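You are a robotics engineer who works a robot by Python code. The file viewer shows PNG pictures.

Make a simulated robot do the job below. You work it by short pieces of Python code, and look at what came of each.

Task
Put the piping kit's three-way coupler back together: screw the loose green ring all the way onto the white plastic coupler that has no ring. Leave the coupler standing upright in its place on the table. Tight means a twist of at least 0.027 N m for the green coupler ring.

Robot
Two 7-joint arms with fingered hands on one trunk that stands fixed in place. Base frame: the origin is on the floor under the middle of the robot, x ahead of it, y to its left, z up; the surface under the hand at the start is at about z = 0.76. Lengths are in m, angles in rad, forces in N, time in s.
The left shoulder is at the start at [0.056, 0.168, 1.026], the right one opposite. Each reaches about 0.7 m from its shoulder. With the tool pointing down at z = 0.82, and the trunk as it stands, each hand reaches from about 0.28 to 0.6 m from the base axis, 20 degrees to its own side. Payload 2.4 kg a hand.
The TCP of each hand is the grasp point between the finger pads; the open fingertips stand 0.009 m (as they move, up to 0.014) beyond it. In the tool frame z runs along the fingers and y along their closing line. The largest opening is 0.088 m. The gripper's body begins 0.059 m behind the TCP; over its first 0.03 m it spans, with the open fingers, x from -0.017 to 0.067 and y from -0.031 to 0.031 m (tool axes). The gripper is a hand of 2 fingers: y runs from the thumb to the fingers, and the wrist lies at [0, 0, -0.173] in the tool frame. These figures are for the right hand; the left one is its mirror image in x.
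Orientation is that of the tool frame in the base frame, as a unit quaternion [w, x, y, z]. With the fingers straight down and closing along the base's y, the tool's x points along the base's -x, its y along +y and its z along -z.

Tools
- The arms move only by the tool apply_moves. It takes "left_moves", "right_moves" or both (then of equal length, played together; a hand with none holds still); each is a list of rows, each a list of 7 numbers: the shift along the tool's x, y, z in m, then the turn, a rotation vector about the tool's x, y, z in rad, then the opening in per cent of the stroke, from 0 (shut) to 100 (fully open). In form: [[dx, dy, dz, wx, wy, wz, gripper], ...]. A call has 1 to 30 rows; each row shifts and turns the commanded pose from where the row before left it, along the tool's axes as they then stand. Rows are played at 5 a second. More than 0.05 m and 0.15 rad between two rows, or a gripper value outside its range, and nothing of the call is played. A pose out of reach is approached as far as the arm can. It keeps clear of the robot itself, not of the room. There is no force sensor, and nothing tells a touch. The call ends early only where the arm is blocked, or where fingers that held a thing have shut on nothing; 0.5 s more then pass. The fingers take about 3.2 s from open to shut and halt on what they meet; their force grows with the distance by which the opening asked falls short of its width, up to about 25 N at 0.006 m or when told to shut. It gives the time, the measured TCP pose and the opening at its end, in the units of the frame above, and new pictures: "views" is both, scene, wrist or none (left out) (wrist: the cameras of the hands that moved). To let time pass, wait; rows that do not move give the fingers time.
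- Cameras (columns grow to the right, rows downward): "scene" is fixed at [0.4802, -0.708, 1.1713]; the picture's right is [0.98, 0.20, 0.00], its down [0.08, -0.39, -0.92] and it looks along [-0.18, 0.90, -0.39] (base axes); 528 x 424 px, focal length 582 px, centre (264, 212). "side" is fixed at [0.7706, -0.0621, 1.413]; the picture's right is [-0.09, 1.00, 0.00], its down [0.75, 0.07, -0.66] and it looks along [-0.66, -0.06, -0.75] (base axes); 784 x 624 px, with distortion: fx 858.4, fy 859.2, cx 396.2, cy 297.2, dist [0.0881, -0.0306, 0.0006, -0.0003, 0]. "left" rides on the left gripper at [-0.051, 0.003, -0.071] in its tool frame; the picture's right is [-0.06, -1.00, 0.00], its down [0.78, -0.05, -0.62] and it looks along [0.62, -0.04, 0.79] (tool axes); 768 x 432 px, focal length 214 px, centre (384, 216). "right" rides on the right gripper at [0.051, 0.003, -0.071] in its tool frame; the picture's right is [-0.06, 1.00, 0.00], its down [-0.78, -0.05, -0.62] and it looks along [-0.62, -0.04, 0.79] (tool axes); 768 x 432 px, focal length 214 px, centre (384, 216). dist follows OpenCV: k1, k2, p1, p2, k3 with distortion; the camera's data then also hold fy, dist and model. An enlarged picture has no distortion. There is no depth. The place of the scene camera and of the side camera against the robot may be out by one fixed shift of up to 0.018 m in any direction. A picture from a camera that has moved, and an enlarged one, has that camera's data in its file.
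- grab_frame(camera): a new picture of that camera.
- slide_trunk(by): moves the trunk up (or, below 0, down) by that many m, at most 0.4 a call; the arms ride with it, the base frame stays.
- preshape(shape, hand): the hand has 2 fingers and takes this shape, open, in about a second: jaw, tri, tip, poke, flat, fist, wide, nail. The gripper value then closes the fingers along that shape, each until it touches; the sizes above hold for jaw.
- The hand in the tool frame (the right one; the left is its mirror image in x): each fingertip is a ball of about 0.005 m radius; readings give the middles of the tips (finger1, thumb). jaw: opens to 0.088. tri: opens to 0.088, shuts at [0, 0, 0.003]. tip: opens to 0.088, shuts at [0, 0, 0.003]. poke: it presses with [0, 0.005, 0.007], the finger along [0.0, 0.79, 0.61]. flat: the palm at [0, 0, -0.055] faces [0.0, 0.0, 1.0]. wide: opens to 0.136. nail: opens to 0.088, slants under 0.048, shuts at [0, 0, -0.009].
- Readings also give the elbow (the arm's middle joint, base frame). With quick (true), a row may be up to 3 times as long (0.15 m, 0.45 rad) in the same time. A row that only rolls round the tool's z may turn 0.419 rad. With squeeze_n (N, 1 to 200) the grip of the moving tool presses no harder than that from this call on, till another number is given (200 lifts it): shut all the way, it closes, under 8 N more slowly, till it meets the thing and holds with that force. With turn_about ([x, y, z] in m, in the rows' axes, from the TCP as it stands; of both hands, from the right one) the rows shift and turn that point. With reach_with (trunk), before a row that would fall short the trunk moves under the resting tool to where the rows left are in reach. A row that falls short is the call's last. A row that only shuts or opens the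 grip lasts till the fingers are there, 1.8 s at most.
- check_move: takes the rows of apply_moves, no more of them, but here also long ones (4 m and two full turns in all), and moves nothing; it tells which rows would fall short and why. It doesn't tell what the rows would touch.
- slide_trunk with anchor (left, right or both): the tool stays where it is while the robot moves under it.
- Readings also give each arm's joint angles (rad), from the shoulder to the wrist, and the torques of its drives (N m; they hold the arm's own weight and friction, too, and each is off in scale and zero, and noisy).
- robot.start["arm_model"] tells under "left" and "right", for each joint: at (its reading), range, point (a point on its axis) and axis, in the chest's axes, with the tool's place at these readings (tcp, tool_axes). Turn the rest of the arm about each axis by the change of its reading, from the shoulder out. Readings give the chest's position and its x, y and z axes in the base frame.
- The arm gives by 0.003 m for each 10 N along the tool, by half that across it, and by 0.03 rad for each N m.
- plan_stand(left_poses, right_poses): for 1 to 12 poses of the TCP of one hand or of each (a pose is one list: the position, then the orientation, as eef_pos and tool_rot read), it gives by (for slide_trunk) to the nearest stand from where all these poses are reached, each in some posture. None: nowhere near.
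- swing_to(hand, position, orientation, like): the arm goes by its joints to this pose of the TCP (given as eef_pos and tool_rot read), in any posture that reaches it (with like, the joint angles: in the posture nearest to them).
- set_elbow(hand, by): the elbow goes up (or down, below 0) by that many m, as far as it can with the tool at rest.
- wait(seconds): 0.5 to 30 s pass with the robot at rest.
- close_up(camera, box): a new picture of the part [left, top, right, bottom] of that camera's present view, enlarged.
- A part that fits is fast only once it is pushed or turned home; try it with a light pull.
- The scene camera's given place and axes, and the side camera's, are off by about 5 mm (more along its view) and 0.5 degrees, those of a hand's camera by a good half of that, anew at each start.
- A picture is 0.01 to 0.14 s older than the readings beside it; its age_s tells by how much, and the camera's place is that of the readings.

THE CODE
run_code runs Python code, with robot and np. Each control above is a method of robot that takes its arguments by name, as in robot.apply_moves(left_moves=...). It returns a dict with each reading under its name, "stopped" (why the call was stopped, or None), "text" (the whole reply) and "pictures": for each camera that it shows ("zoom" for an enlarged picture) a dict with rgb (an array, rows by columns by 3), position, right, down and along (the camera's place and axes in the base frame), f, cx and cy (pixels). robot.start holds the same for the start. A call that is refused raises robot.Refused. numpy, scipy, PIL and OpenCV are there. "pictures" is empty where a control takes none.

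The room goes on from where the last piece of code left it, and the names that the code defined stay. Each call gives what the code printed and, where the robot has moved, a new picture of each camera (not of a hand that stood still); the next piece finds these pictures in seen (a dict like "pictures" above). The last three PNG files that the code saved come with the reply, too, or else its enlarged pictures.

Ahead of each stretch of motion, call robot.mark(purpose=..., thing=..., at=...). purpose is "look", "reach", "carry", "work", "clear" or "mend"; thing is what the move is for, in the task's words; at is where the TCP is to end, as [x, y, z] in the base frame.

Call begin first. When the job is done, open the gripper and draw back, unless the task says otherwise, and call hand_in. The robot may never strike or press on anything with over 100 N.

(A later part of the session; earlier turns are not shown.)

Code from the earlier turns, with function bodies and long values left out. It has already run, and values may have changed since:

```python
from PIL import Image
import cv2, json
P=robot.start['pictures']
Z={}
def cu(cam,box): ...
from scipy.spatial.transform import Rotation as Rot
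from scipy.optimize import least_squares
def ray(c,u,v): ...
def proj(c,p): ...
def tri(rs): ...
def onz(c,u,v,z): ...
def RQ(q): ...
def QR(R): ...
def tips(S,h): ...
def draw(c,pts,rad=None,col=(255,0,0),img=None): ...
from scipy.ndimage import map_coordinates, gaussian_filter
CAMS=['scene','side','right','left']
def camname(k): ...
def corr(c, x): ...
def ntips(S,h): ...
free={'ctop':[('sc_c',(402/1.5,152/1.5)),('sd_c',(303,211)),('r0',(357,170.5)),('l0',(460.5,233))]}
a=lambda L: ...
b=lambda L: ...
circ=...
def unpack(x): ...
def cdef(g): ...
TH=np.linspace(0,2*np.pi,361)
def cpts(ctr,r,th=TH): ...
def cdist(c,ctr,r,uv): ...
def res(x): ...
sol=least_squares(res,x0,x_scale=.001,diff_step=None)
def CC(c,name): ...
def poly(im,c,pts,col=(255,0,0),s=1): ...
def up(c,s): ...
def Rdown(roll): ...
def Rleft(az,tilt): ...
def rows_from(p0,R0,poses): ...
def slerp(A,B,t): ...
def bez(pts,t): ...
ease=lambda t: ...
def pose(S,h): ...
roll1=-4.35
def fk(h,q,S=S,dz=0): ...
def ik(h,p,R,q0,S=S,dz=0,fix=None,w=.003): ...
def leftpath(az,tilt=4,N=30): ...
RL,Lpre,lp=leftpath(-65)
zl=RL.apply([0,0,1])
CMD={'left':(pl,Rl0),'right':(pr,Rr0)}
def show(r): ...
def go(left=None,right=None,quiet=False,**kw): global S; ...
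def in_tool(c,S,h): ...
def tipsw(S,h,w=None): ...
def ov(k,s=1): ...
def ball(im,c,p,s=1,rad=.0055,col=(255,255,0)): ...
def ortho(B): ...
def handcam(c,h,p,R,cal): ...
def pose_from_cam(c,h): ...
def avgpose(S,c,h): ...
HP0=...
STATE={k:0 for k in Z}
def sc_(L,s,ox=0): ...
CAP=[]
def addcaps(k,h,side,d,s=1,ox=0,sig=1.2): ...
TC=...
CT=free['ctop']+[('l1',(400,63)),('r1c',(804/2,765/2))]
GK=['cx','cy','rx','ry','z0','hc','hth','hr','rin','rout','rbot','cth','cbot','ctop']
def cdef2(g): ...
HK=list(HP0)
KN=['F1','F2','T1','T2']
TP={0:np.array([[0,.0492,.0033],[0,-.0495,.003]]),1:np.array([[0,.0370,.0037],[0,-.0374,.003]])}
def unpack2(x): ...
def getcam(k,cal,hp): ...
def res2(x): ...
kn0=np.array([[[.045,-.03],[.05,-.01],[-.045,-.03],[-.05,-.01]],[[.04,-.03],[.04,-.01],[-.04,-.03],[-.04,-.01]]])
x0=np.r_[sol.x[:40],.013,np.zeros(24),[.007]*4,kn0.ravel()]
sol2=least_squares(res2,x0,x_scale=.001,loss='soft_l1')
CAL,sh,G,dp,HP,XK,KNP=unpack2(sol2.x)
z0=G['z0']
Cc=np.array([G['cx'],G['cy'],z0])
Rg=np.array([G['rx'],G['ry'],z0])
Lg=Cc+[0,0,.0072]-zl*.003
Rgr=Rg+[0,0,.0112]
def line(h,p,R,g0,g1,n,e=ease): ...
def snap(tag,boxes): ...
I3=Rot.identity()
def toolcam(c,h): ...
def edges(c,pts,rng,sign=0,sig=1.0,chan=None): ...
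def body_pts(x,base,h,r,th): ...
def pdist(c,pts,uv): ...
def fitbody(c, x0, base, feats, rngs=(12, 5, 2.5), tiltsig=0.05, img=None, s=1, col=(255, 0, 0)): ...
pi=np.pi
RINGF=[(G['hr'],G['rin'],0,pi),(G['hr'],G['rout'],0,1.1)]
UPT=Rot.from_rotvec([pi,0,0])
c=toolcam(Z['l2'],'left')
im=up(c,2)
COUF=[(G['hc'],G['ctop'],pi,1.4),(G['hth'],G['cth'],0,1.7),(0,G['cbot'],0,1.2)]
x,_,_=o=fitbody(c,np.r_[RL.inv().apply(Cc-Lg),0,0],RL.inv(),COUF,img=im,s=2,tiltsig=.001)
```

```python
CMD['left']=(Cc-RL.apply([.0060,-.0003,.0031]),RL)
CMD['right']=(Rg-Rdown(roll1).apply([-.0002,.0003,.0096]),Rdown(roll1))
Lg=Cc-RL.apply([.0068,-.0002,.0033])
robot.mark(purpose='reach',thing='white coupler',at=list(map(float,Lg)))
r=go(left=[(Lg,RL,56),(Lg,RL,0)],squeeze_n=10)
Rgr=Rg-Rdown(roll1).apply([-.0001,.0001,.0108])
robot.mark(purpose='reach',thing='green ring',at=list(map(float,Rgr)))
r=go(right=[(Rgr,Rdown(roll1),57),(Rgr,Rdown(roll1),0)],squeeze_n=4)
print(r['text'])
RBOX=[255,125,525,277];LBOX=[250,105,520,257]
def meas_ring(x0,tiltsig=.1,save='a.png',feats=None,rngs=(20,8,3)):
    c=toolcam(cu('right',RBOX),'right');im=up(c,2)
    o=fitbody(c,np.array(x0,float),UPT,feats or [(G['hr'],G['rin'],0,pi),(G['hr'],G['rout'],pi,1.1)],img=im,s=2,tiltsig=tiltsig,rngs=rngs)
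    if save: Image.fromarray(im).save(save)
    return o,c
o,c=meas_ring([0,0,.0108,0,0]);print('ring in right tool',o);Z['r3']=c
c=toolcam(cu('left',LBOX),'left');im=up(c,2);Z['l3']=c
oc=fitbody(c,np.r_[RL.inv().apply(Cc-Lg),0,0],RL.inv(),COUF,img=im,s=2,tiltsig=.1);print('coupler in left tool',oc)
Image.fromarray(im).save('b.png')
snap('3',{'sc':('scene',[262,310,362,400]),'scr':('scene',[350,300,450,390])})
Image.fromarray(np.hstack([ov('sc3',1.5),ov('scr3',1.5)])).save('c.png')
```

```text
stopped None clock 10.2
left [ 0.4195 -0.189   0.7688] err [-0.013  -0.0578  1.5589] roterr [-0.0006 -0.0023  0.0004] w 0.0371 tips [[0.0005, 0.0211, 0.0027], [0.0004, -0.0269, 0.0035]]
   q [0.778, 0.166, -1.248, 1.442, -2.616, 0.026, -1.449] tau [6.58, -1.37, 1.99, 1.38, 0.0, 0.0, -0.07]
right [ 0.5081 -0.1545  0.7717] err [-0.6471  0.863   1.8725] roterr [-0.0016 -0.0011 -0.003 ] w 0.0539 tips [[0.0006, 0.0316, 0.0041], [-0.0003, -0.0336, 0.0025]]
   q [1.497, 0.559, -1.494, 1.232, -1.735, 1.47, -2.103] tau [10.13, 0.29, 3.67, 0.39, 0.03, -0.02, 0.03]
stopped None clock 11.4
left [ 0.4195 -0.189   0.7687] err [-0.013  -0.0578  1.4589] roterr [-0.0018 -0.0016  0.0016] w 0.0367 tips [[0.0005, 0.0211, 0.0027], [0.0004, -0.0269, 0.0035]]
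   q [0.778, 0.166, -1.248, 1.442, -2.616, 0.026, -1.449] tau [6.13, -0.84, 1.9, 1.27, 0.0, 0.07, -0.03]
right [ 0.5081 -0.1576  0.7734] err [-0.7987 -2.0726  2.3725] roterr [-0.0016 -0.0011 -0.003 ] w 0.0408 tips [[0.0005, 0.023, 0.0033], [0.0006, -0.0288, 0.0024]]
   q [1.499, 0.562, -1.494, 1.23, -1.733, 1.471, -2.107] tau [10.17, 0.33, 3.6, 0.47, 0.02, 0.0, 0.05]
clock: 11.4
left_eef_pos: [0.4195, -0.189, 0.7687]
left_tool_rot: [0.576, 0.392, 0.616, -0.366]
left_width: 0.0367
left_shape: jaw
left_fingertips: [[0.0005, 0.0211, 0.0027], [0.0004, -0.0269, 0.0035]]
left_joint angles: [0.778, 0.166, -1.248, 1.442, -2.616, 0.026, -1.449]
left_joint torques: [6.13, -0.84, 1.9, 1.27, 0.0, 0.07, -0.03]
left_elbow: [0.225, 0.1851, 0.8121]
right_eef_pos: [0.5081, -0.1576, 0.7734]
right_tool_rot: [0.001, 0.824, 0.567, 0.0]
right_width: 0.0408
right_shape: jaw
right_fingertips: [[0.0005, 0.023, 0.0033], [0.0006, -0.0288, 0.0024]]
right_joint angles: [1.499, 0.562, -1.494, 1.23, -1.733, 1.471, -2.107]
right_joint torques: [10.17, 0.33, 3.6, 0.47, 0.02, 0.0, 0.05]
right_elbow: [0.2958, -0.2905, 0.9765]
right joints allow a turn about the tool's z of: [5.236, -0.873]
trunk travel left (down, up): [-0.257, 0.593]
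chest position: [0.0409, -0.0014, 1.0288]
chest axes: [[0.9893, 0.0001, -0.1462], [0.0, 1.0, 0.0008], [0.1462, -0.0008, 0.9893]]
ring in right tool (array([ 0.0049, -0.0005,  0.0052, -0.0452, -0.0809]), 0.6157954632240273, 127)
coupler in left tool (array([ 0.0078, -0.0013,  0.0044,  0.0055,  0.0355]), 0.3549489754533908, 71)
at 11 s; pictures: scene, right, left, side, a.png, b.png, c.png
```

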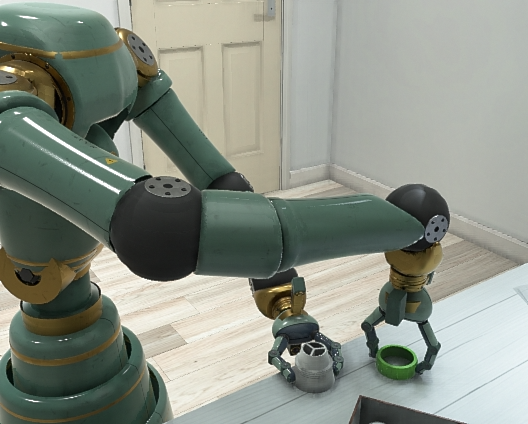

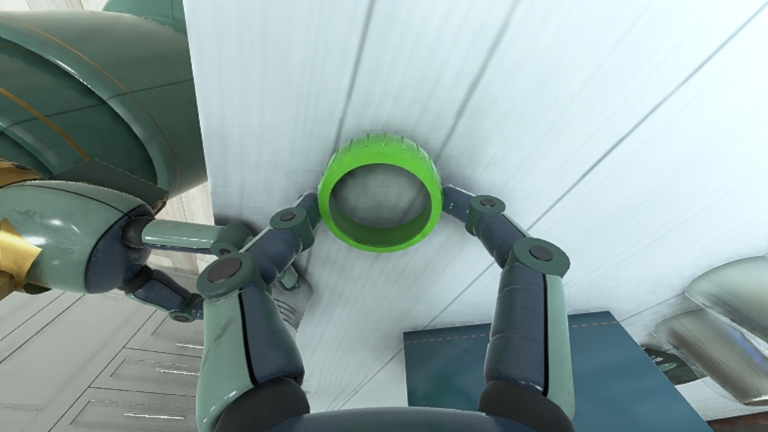

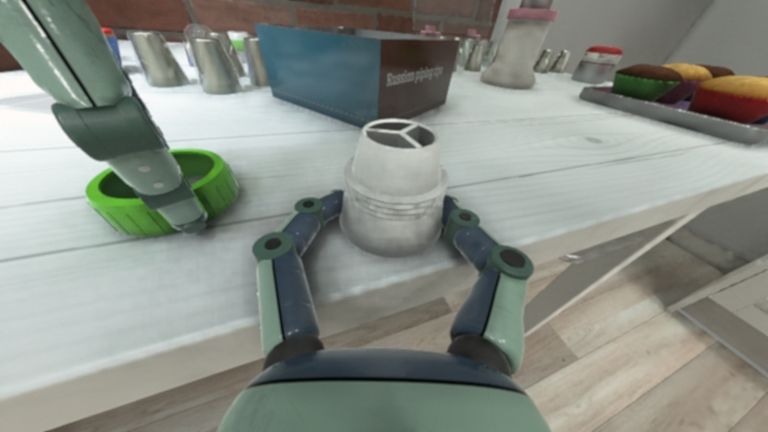

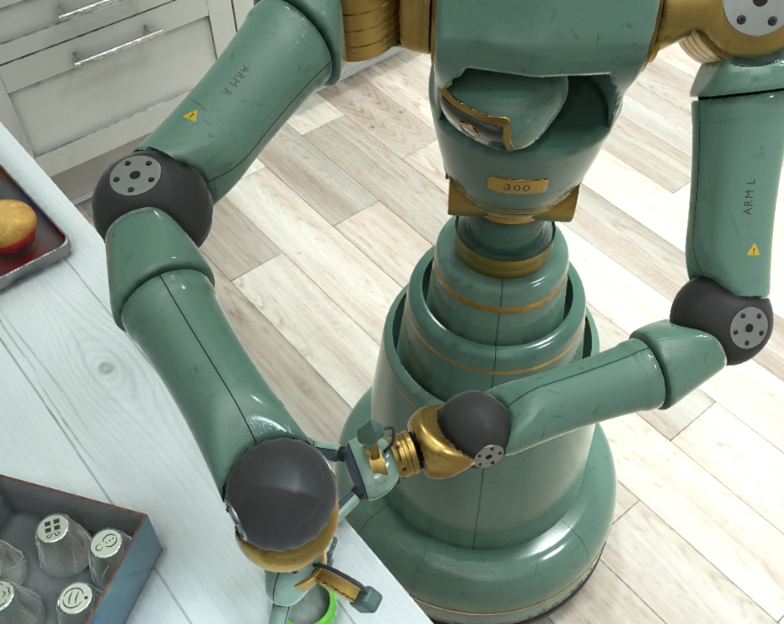

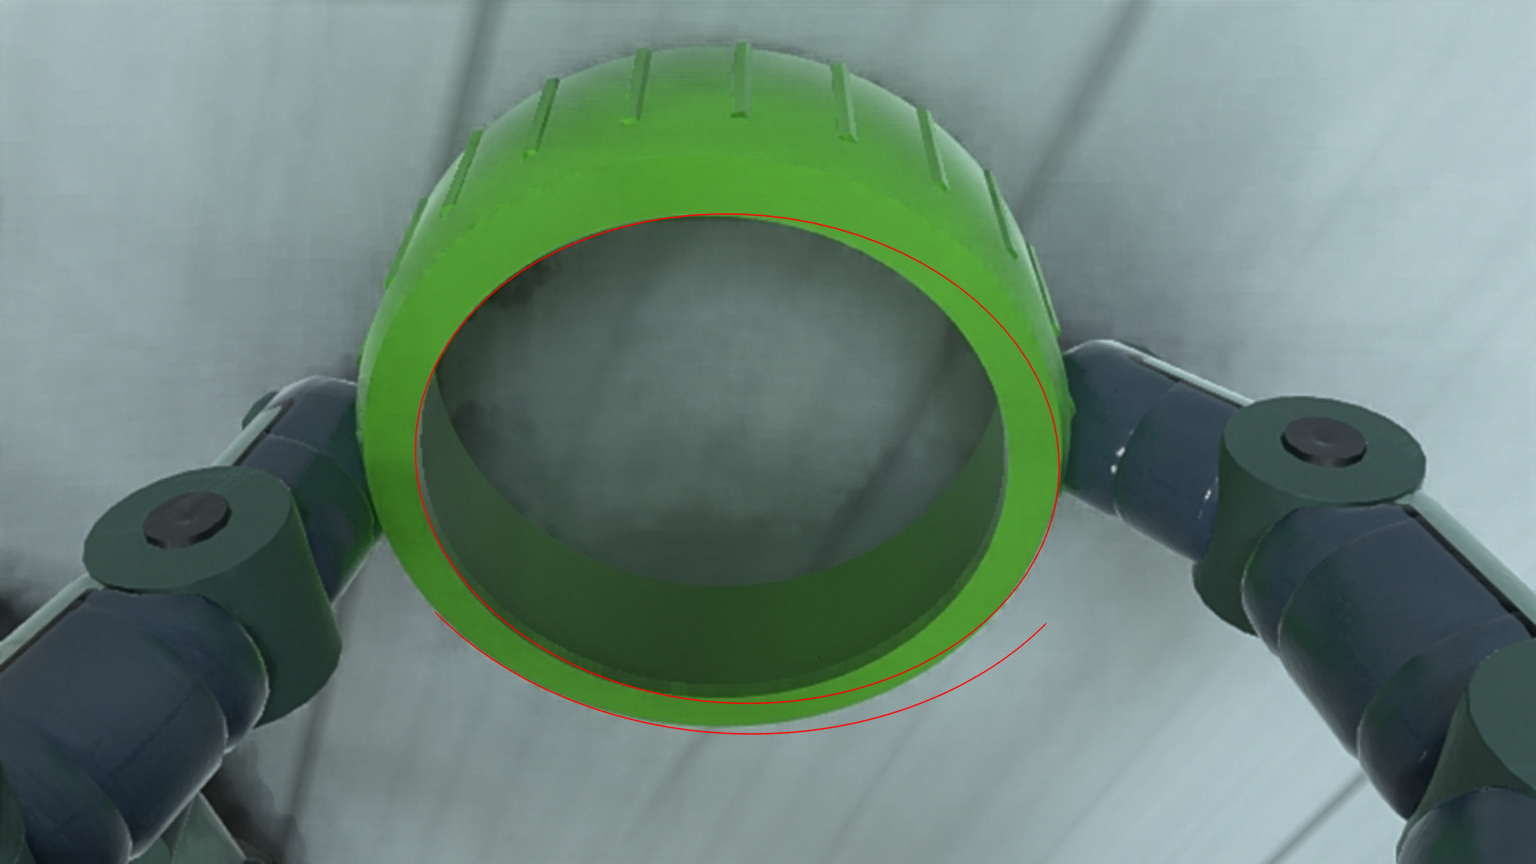

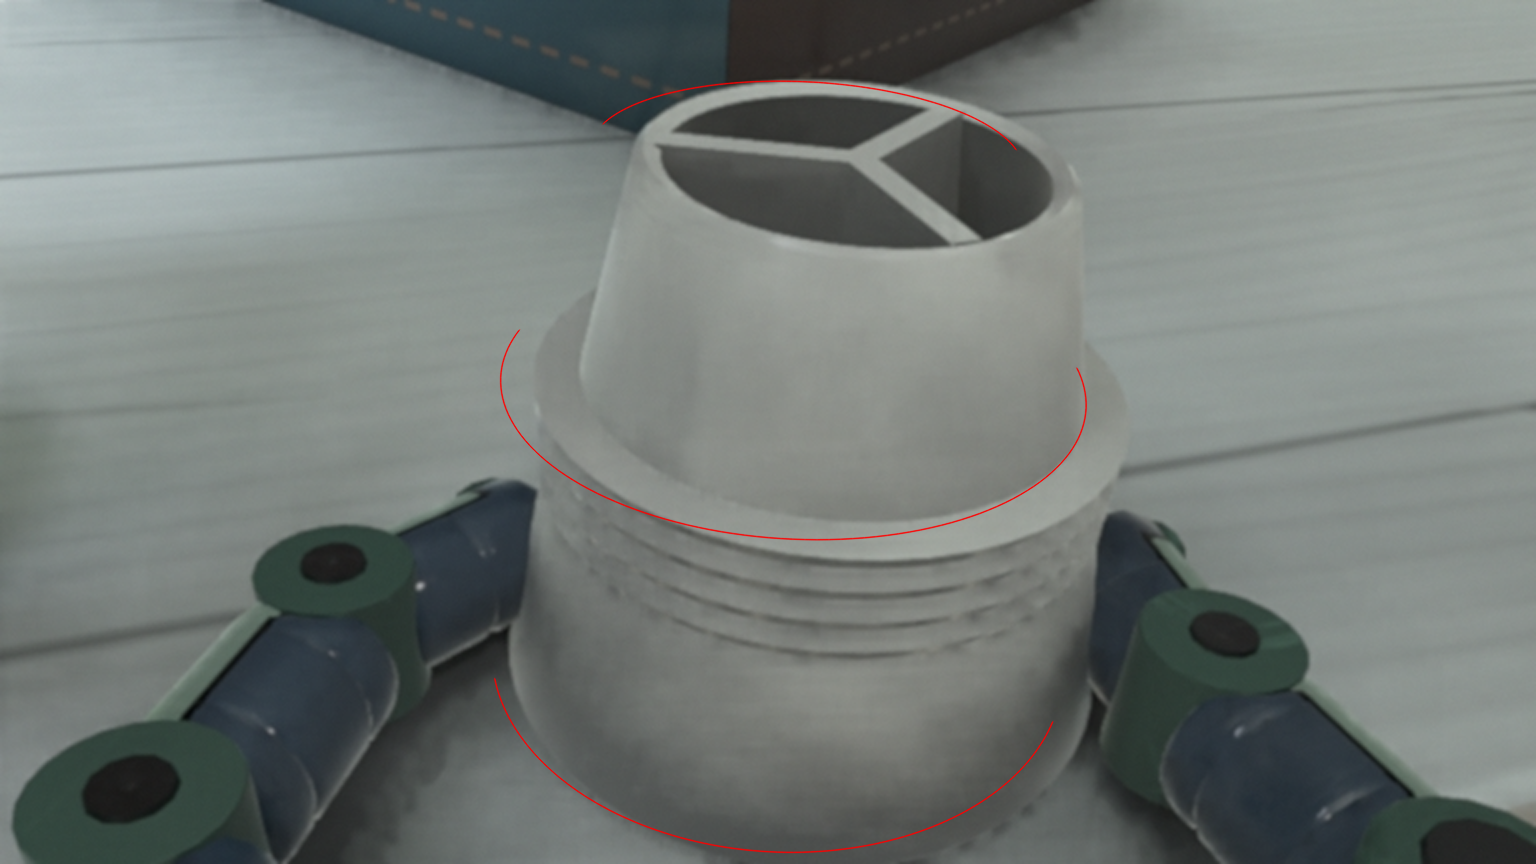

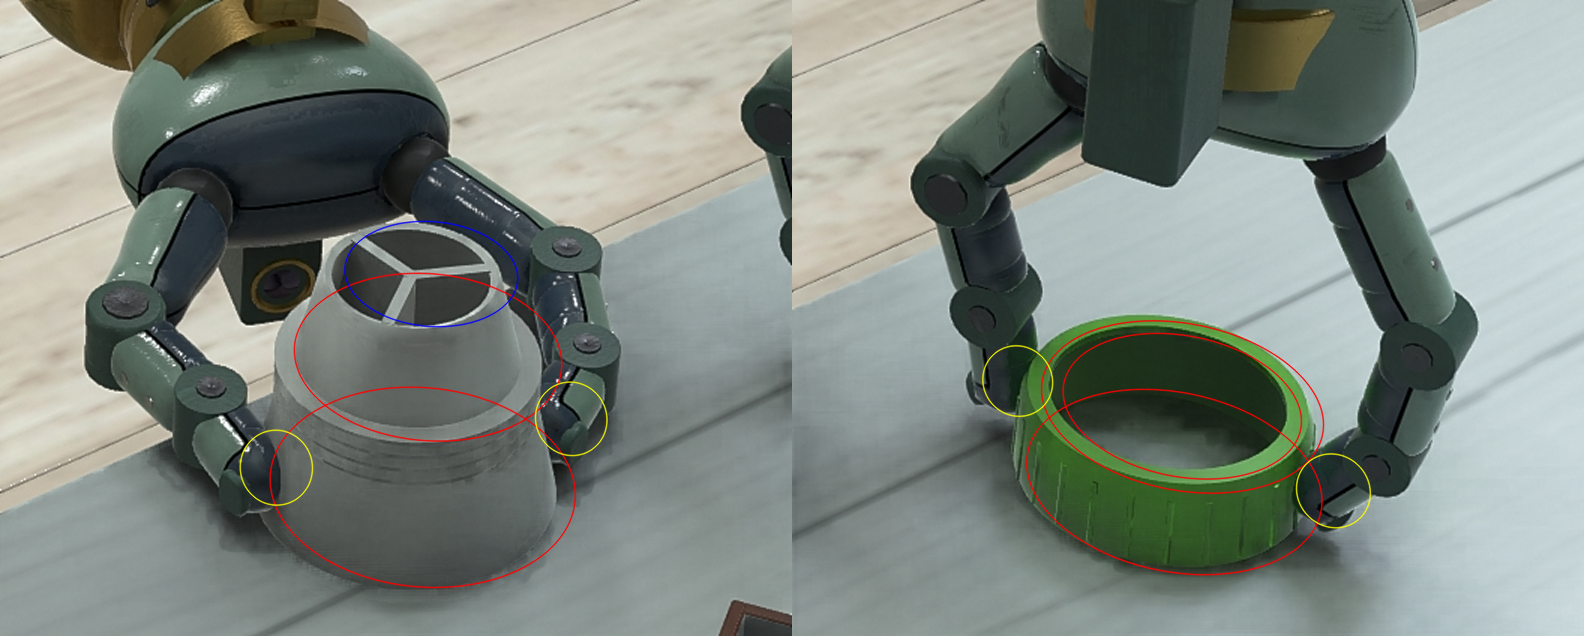

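```python
def ring_init(c,x0,base,use_outer=True):
    # coarse fit: search for the pose with the strongest edges
    im=c['rgb'].astype(float);g=sum(cv2.GaussianBlur(np.hypot(*np.gradient(cv2.GaussianBlur(im[...,i],(0,0),1))),(0,0),3) for i in range(3))
    best=(-1,None);th=np.linspace(0,2*pi,60,endpoint=False)
    b0=np.vstack([body_pts(np.r_[0,0,0,x0[3:]],base,G['hr'],r_,th) for r_ in(G['rin'],G['rin'],G['rout'])])
    st=np.arange(-.005,.0051,.0005)
    for dx in st:
        for dy in st:
            for dz in st:
                q=proj(c,b0+x0[:3]+[dx,dy,dz]);v=np.sqrt(map_coordinates(g,[q[:,1],q[:,0]],order=1)).sum()
                if v>best[0]: best=(v,np.r_[x0[:3]+[dx,dy,dz],x0[3:]])
    return best[1]
RF2=[(G['hr'],G['rin'],0,pi),(G['hr'],G['rout'],0,1.2)]
def meas_ring(x0,tiltsig=.1,save='a.png',c=None):
    c=c or toolcam(cu('right',RBOX),'right');im=up(c,2)
    x0=ring_init(c,np.array(x0,float),UPT)
    o=fitbody(c,x0,UPT,[(G['hr'],G['rin'],0,pi),(G['hr'],G['rout'],pi,1.1),(0,G['rbot'],0,.9)]+([(0,RIB,pi,.9)] if RIB else []),img=im,s=2,tiltsig=tiltsig,rngs=(8,4,2.5))
    if save: Image.fromarray(im).save(save)
    return o,c
RIB=None
# inner bottom radius from the earlier picture, where the ring lay flat
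c=toolcam(Z['r2'],'right');xr=np.array([-.0002,.0003,.0096,0,0])
o_,d_=ray(c,760/2,577/2);p_=o_+d_*(.0096-o_[2])/d_[2];RIB=np.linalg.norm(p_[:2]-xr[:2]);print('inner r',RIB)
o,c=meas_ring([0,-.0025,.0108,0,0],c=Z['r3']);print(o);XR=o[0]
c=Z['l3'];im=up(c,2)
oc=fitbody(c,np.r_[.0072,-.003,.0028,0,0],RL.inv(),COUF,img=im,s=2,tiltsig=.1);print('coupler in left tool',oc)
Image.fromarray(im).save('b.png')
c=CC(Z['sc3'],'scene');im=up(c,1.5)
oc2=fitbody(c,np.r_[Cc+RL.apply([0,-.003,0]),0,0],I3,[(G['hc'],G['ctop'],pi,1.4),(G['hth'],G['cth'],0,1.7),(0,G['cbot'],0,1.0)],img=im,s=1.5,tiltsig=.1,rngs=(6,3,2));print('coupler by scene',oc2)
Image.fromarray(im).save('c.png')
print(onz(c,412/1.5,276/1.5,z0+G['hc']),onz(c,430/1.5,273/1.5,z0+G['hc']))
```

```text
inner r 0.020208618833555885
(array([ 0.0006, -0.0025,  0.0104, -0.014 ,  0.0042]), 0.18444565983753175, 266)
coupler in left tool (array([ 0.0073, -0.0032,  0.003 ,  0.0005, -0.0005]), 0.18736635772088683, 164)
coupler by scene (array([ 0.4178, -0.1934,  0.7605, -0.0085, -0.0002]), 0.17264294848101785, 178)
[ 0.4179 -0.193   0.7998] [ 0.4204 -0.1917  0.7998]
at 11 s; pictures: a.png, b.png, c.png
```

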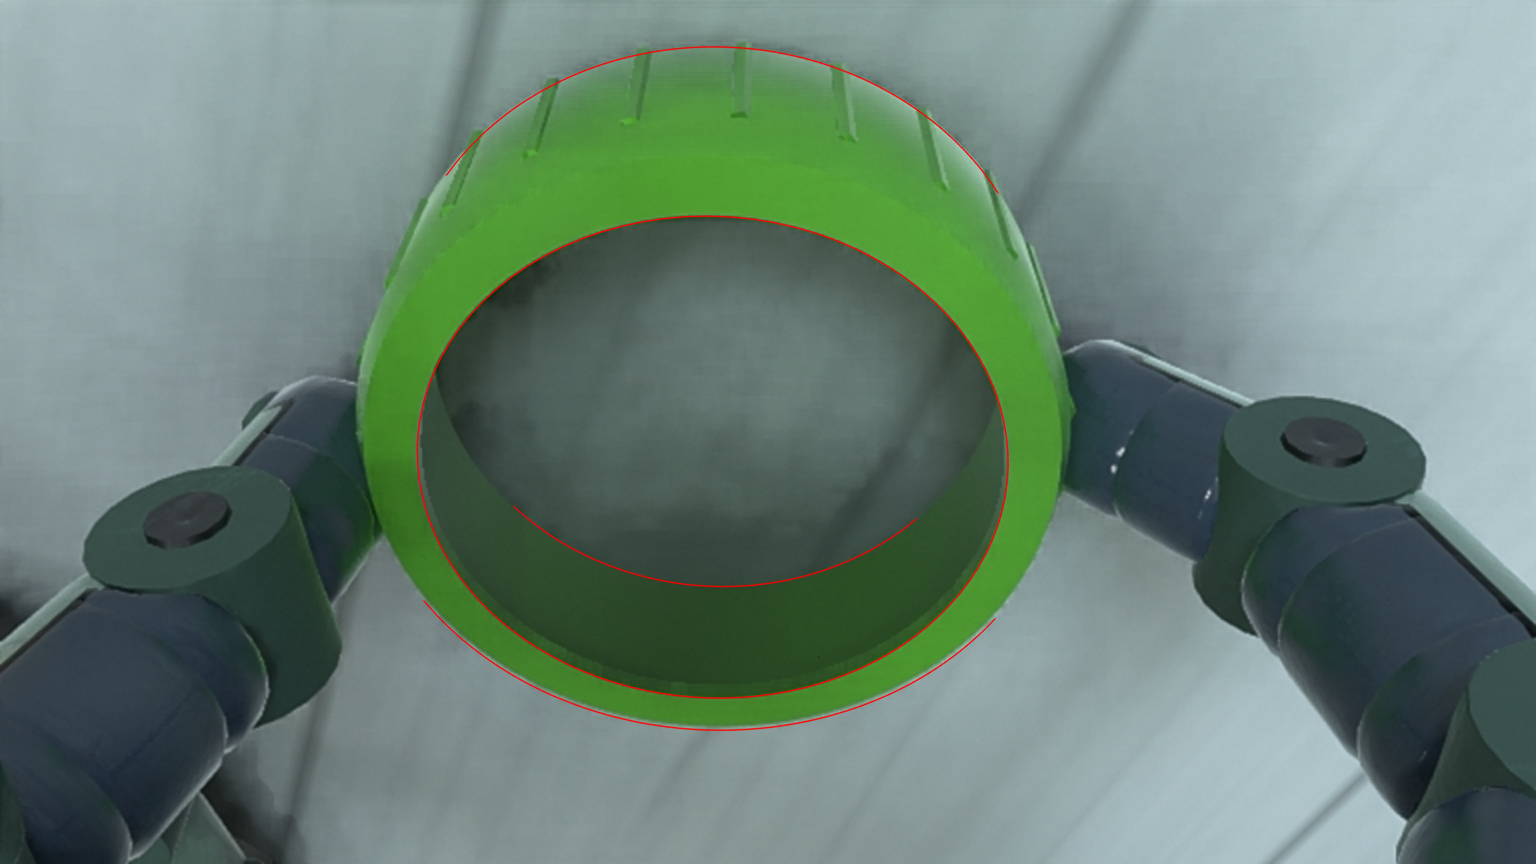

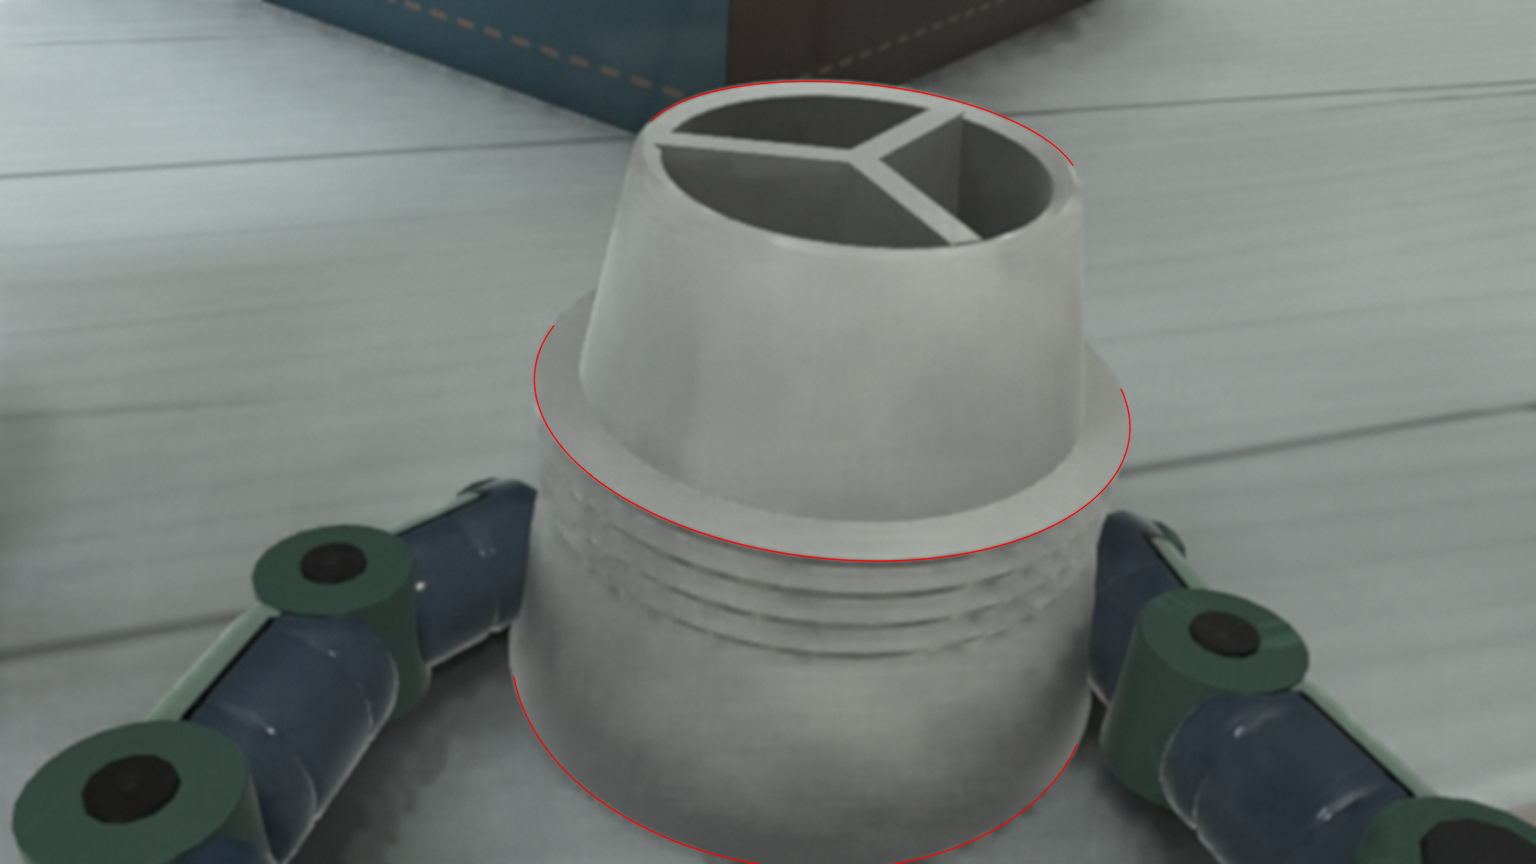

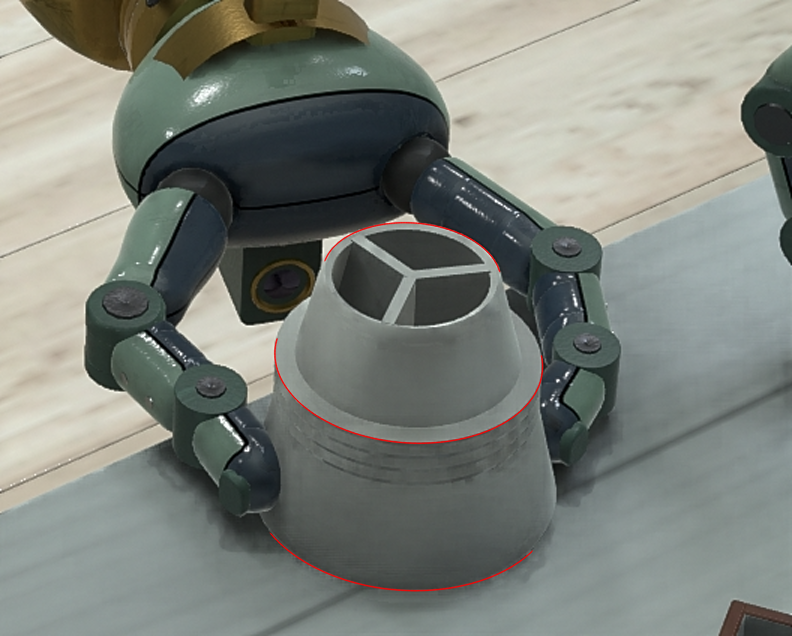

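```python
Cc0=Cc.copy();Cc=np.array([.4179,-.1930,z0]);XC=oc[0].copy()
roll=-5.1
def tcp_for(h,roll,off=None):
    off=XR[:3] if off is None else off
    return Cc+[0,0,h]-Rdown(roll).apply(off)
p0=CMD['right'][0];p1=tcp_for(.043,roll);n=14
path=[(bez([p0,p0+[0,0,.062],p1+[0,0,.028],p1],ease(t)),Rdown(roll1+(roll-roll1)*ease(t)),0) for t in np.arange(1,n+1)/n]
t_=robot.check_move(right_moves=rows_from(*CMD['right'],path))['text'];print(t_)
assert t_.startswith('every')
robot.mark(purpose='carry',thing='green ring',at=list(map(float,p1)))
r=go(right=path);print(r.get("right joints allow a turn about the tool's z of"))
o,c=meas_ring(XR);print(o);Z['r4']=c
LB2=[215,60,555,251]
Z['l4']=toolcam(cu('left',LB2),'left');Image.fromarray(up(Z['l4'],2)).save('b.png')
Z['sc4']=CC(cu('scene',[255,295,375,400]),'scene');Z['sc4w']=cu('scene',[205,200,425,400])
Image.fromarray(np.hstack([up(Z['sc4'],1.5),up(Z['sc4w'],1.5)])).save('c.png')
```

```text
every row is in reach
right fingertips at the last pose, as now bent (base frame): [[0.442, -0.184, 0.812], [0.394, -0.204, 0.812]]
stopped None clock 14.5
left [ 0.4195 -0.189   0.7687] err [-0.013  -0.0578  1.4589] roterr [-0.0018 -0.0016  0.0016] w 0.0367 tips [[0.0005, 0.0211, 0.0027], [0.0004, -0.0269, 0.0035]]
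   q [0.78, 0.166, -1.25, 1.442, -2.616, 0.026, -1.449] tau [5.99, -0.79, 1.91, 1.37, -0.02, 0.08, -0.02]
right [ 0.4203 -0.1918  0.8144] err [-0.1508  0.8204  0.7814] roterr [0.0039 0.0022 0.0039] w 0.0407 tips [[0.0004, 0.0227, 0.0036], [0.0006, -0.0288, 0.0024]]
   q [1.539, 0.927, -1.473, 1.815, -1.682, 1.553, -2.648] tau [7.66, 0.34, 3.87, 0.48, 0.03, -0.02, 0.05]
[5.585, -0.349]
(array([ 0.0006, -0.0025,  0.0106, -0.0037,  0.0065]), 0.2610733217042438, 268)
at 15 s; pictures: scene, right, side, a.png, b.png, c.png
```

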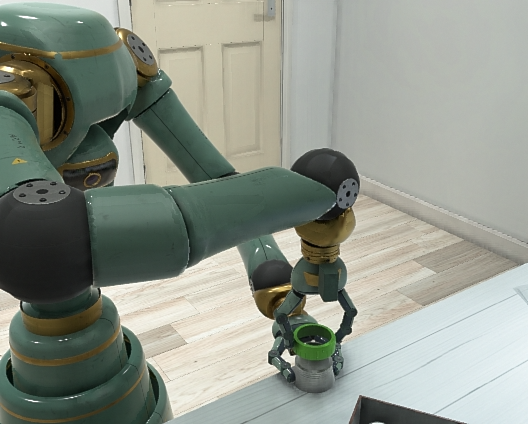

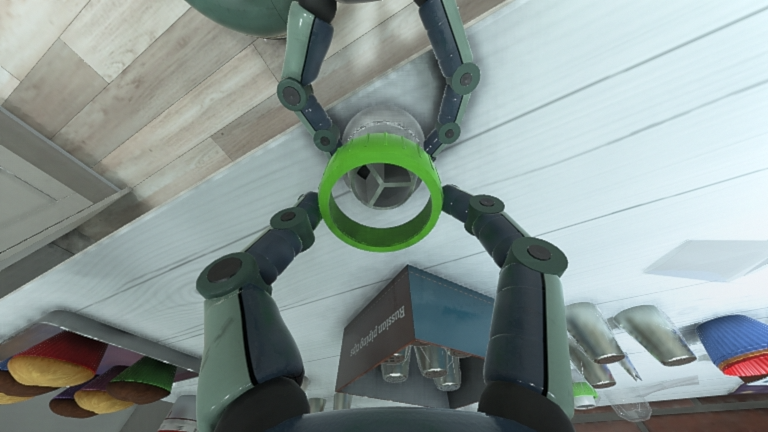

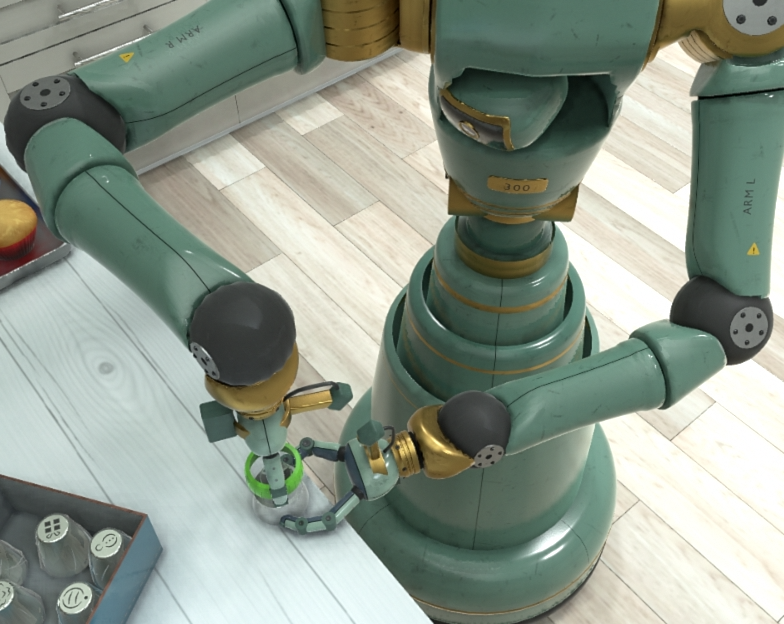

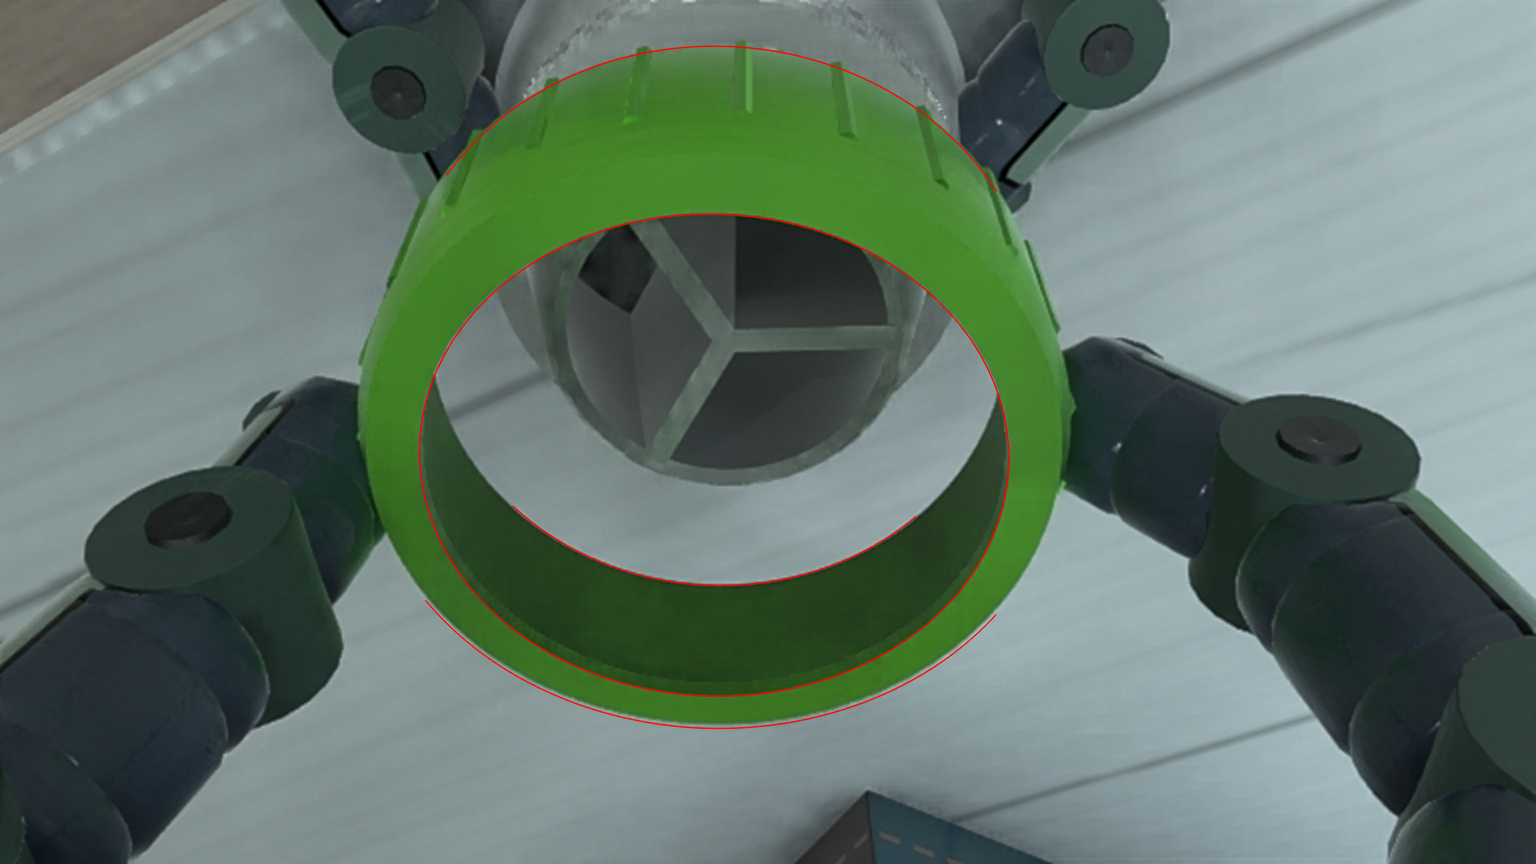

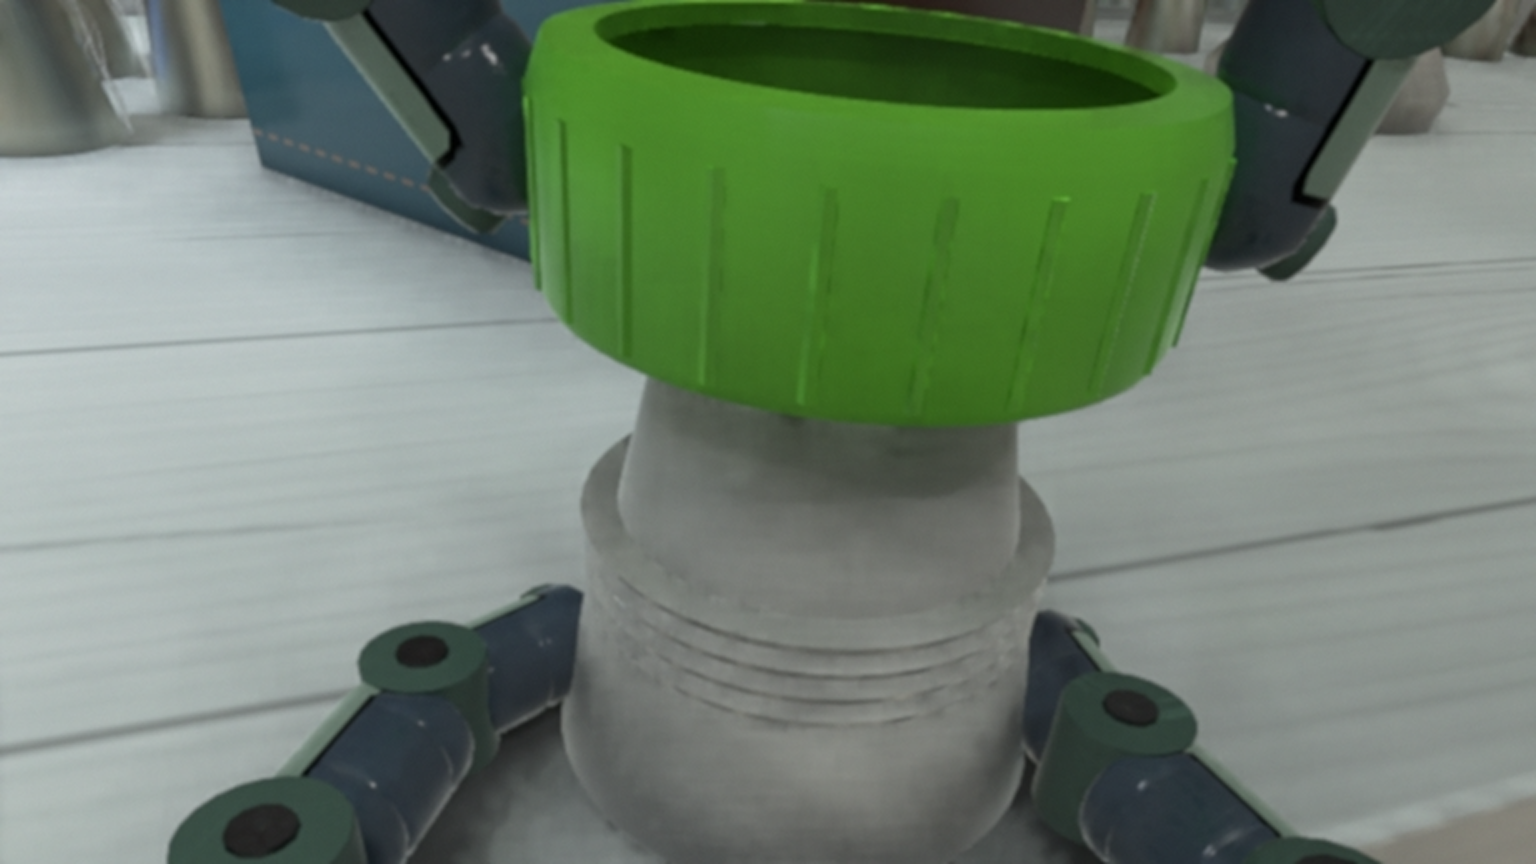

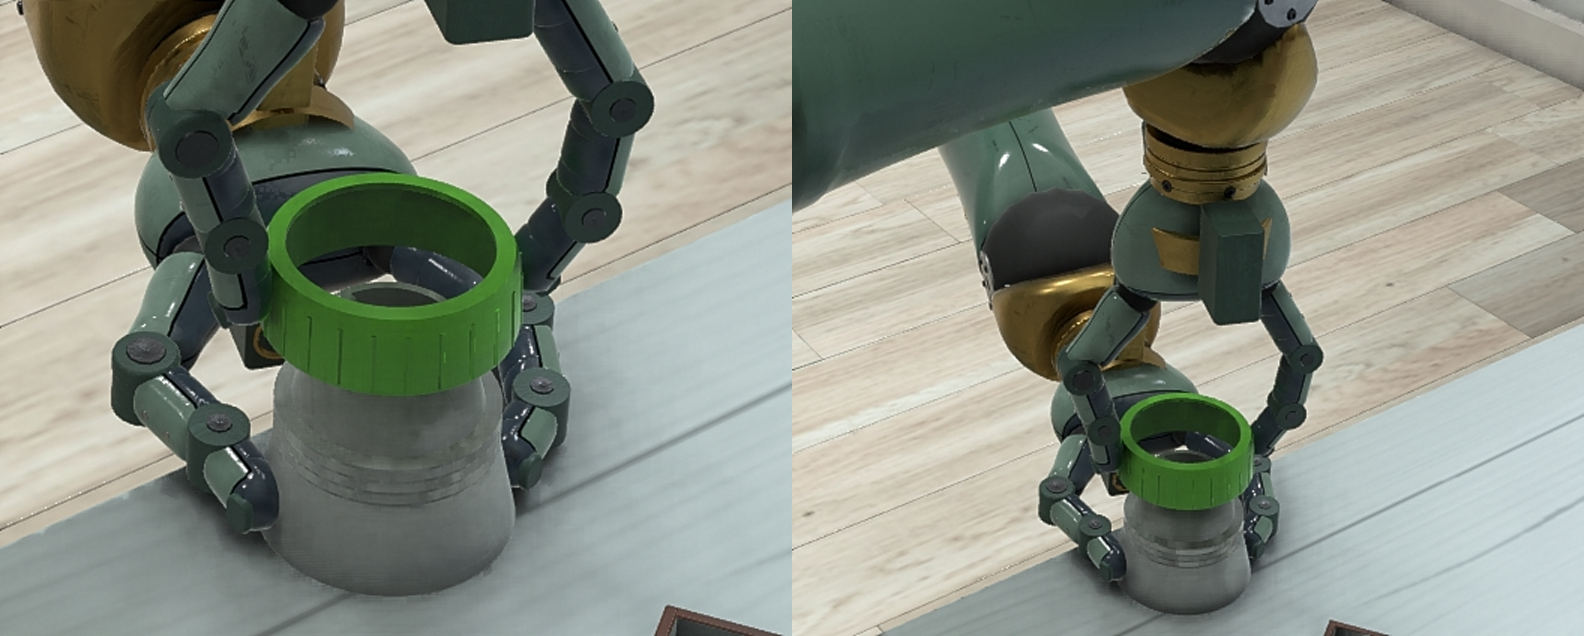

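```python
XR=o[0].copy()
PLt=Cc-RL.apply(XC[:3])
def leftcam(box=(225,50,545,230)): return handcam(cu('left',list(box)),'left',PLt,RL,CAL['left'])
RF=[(G['hr'],G['rin'],0,pi),(G['hr'],G['rout'],pi,1.1),(0,G['rbot'],0,1.1)]
def fitmulti(cs,x0,feats,rngs=(10,5,2.5),tiltsig=.1):
    x=np.array(x0,float)
    for rng in rngs:
        E=[]
        for c in cs:
            d=c['position']-x[:3];a0=np.arctan2(d[1],d[0])
            for h,r,a,w in feats:
                th=a0+a+np.linspace(-w,w,int(w*40)+5);e=edges(c,body_pts(x,I3,h,r,th),rng)
                if len(e): E.append((c,h,r,th,e))
        f=lambda y:np.concatenate([pdist(c,body_pts(y,I3,h,r,TH),e) for c,h,r,th,e in E]+[np.repeat((y[3:]-x0[3:])/tiltsig,10)])
        so=least_squares(f,x,x_scale=[.001]*3+[.02]*2,loss='cauchy',f_scale=max(.7,rng/4));x=so.x
    ims=[]
    for c in cs:
        s=640/c['rgb'].shape[0];im=up(c,s)
        for c2,h,r,th,e in E:
            if c2 is c: poly(im,c,body_pts(x,I3,h,r,th),s=s)
        ims.append(im)
    return x,float(np.median(abs(so.fun))),ims
cl=leftcam();cs=CC(cu('side',[220,430,350,534]),'side')
x0=np.r_[Cc+[0,0,.043],0,0]
for nm,L in(('left',[cl]),('scene',[Z['sc4']]),('side',[cs]),('all',[cl,Z['sc4'],cs])):
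    x,m,ims=fitmulti(L,x0,RF);print(nm,(x[:3]-Cc)*1000,x[3:],m)
Image.fromarray(ims[0]).save('a.png');Image.fromarray(np.hstack(ims[1:])).save('b.png')
c=Z['r4'];o_,d_=ray(c,725/2,340/2)
zz=XR[2]+(x[2]-z0-G['hc']);p_=o_+d_*(zz-o_[2])/d_[2];print('coupler top in right tool',p_,'ring-coupler base',Rdown(roll).apply(XR[:3]-p_)*1000)
```

```text
left [-0.4991 -0.4329 43.0856] [0.0046 0.0008] 0.22557580846032413
scene [-0.5692 -1.5879 43.7364] [-0.0044 -0.0011] 0.27285991729800085
side [-1.065  -0.4972 42.4481] [0.0004 0.0052] 0.2391391321961867
all [-0.6463 -0.3551 43.0902] [0.0046 0.0004] 0.3226524192559894
coupler top in right tool [ 0.0012 -0.002   0.0142] ring-coupler base [-0.2825 -0.783   3.5485]
at 15 s; pictures: a.png, b.png
```

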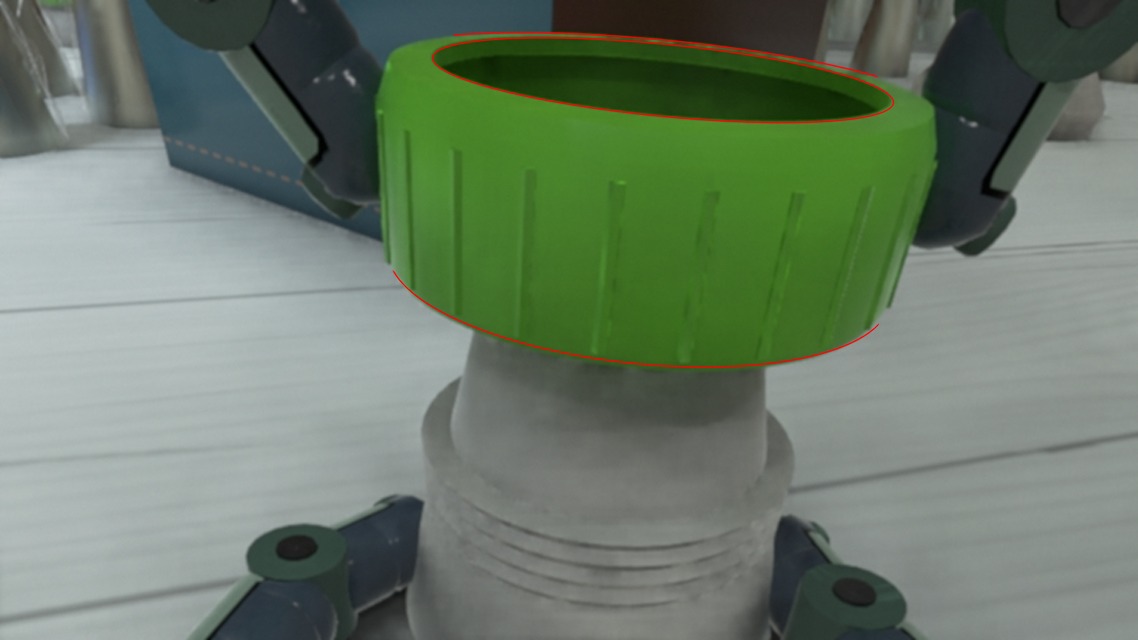

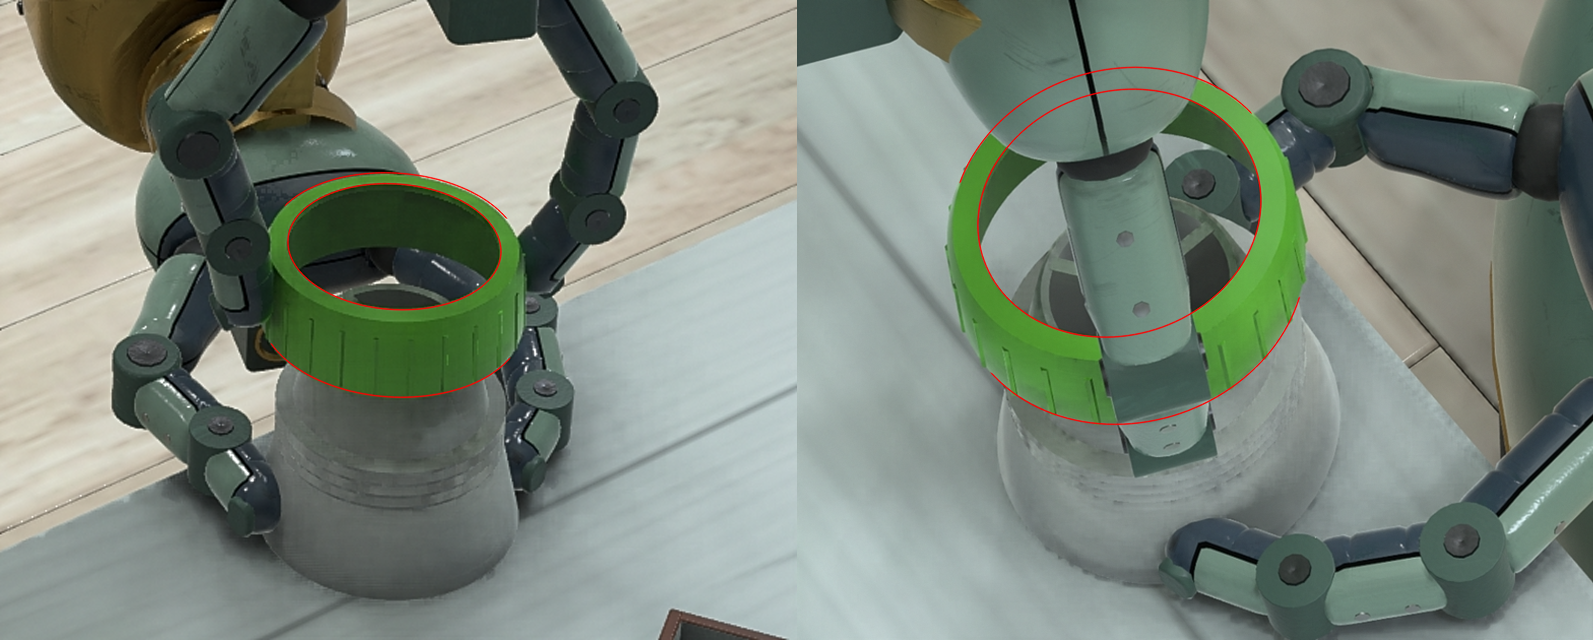

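```python
CMD['right']=(CMD['right'][0]+[-.0006,-.0004,.0001],CMD['right'][1])
roll=-5.3
p1=tcp_for(.0252,roll)
robot.mark(purpose='carry',thing='green ring',at=list(map(float,p1)))
r=go(right=line('right',p1,Rdown(roll),0,0,6))
def look(h,xr=None,rngs=(14,6,2.5),xy=(0,0)):
    global XRm,last
    cl=leftcam((240,90,530,253));cs=CC(cu('side',[220,440,350,544]),'side');ce=CC(cu('scene',[255,305,375,401]),'scene')
    x,m,ims=fitmulti([cl,ce,cs],np.r_[Cc+[*xy,h],0,0],RF,rngs=rngs);print('ring vs coupler mm',(x[:3]-Cc)*1000,'tilt',x[3:],'res',round(m,2))
    Image.fromarray(ims[0]).save('b.png');Image.fromarray(np.hstack(ims[1:])).save('c.png')
    o,c=meas_ring(XR if xr is None else xr);print('ring in tool',o);XRm=o[0]
    last=dict(left=cl,side=cs,scene=ce,right=c,x=x,xr=o[0]);LOOKS.append(last)
    return x
LOOKS=[]
x=look(.0248)
```

```text
stopped None clock 16.0
left [ 0.4195 -0.189   0.7687] err [-0.013  -0.0578  1.4589] roterr [-0.0006 -0.0023  0.0004] w 0.0367 tips [[0.0005, 0.0211, 0.0027], [0.0004, -0.0269, 0.0035]]
   q [0.78, 0.166, -1.25, 1.442, -2.616, 0.026, -1.449] tau [5.81, -0.76, 1.62, 1.72, -0.02, 0.08, -0.08]
right [ 0.4202 -0.1928  0.7982] err [-0.1211 -0.7358  2.1363] roterr [ 0.0018 -0.0009  0.0004] w 0.0407 tips [[0.0004, 0.0227, 0.0036], [0.0006, -0.0288, 0.0024]]
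   q [1.508, 0.92, -1.492, 1.805, -1.714, 1.513, -2.847] tau [7.72, 0.59, 4.11, 0.37, 0.02, -0.03, 0.02]
ring vs coupler mm [ 0.3706  0.0068 26.2159] tilt [ 0.0045 -0.0065] res 0.47
ring in tool (array([ 0.0006, -0.0025,  0.0106, -0.0036,  0.0031]), 0.3253342359968002, 235)
at 16 s; pictures: scene, right, side, b.png, c.png, a.png
```

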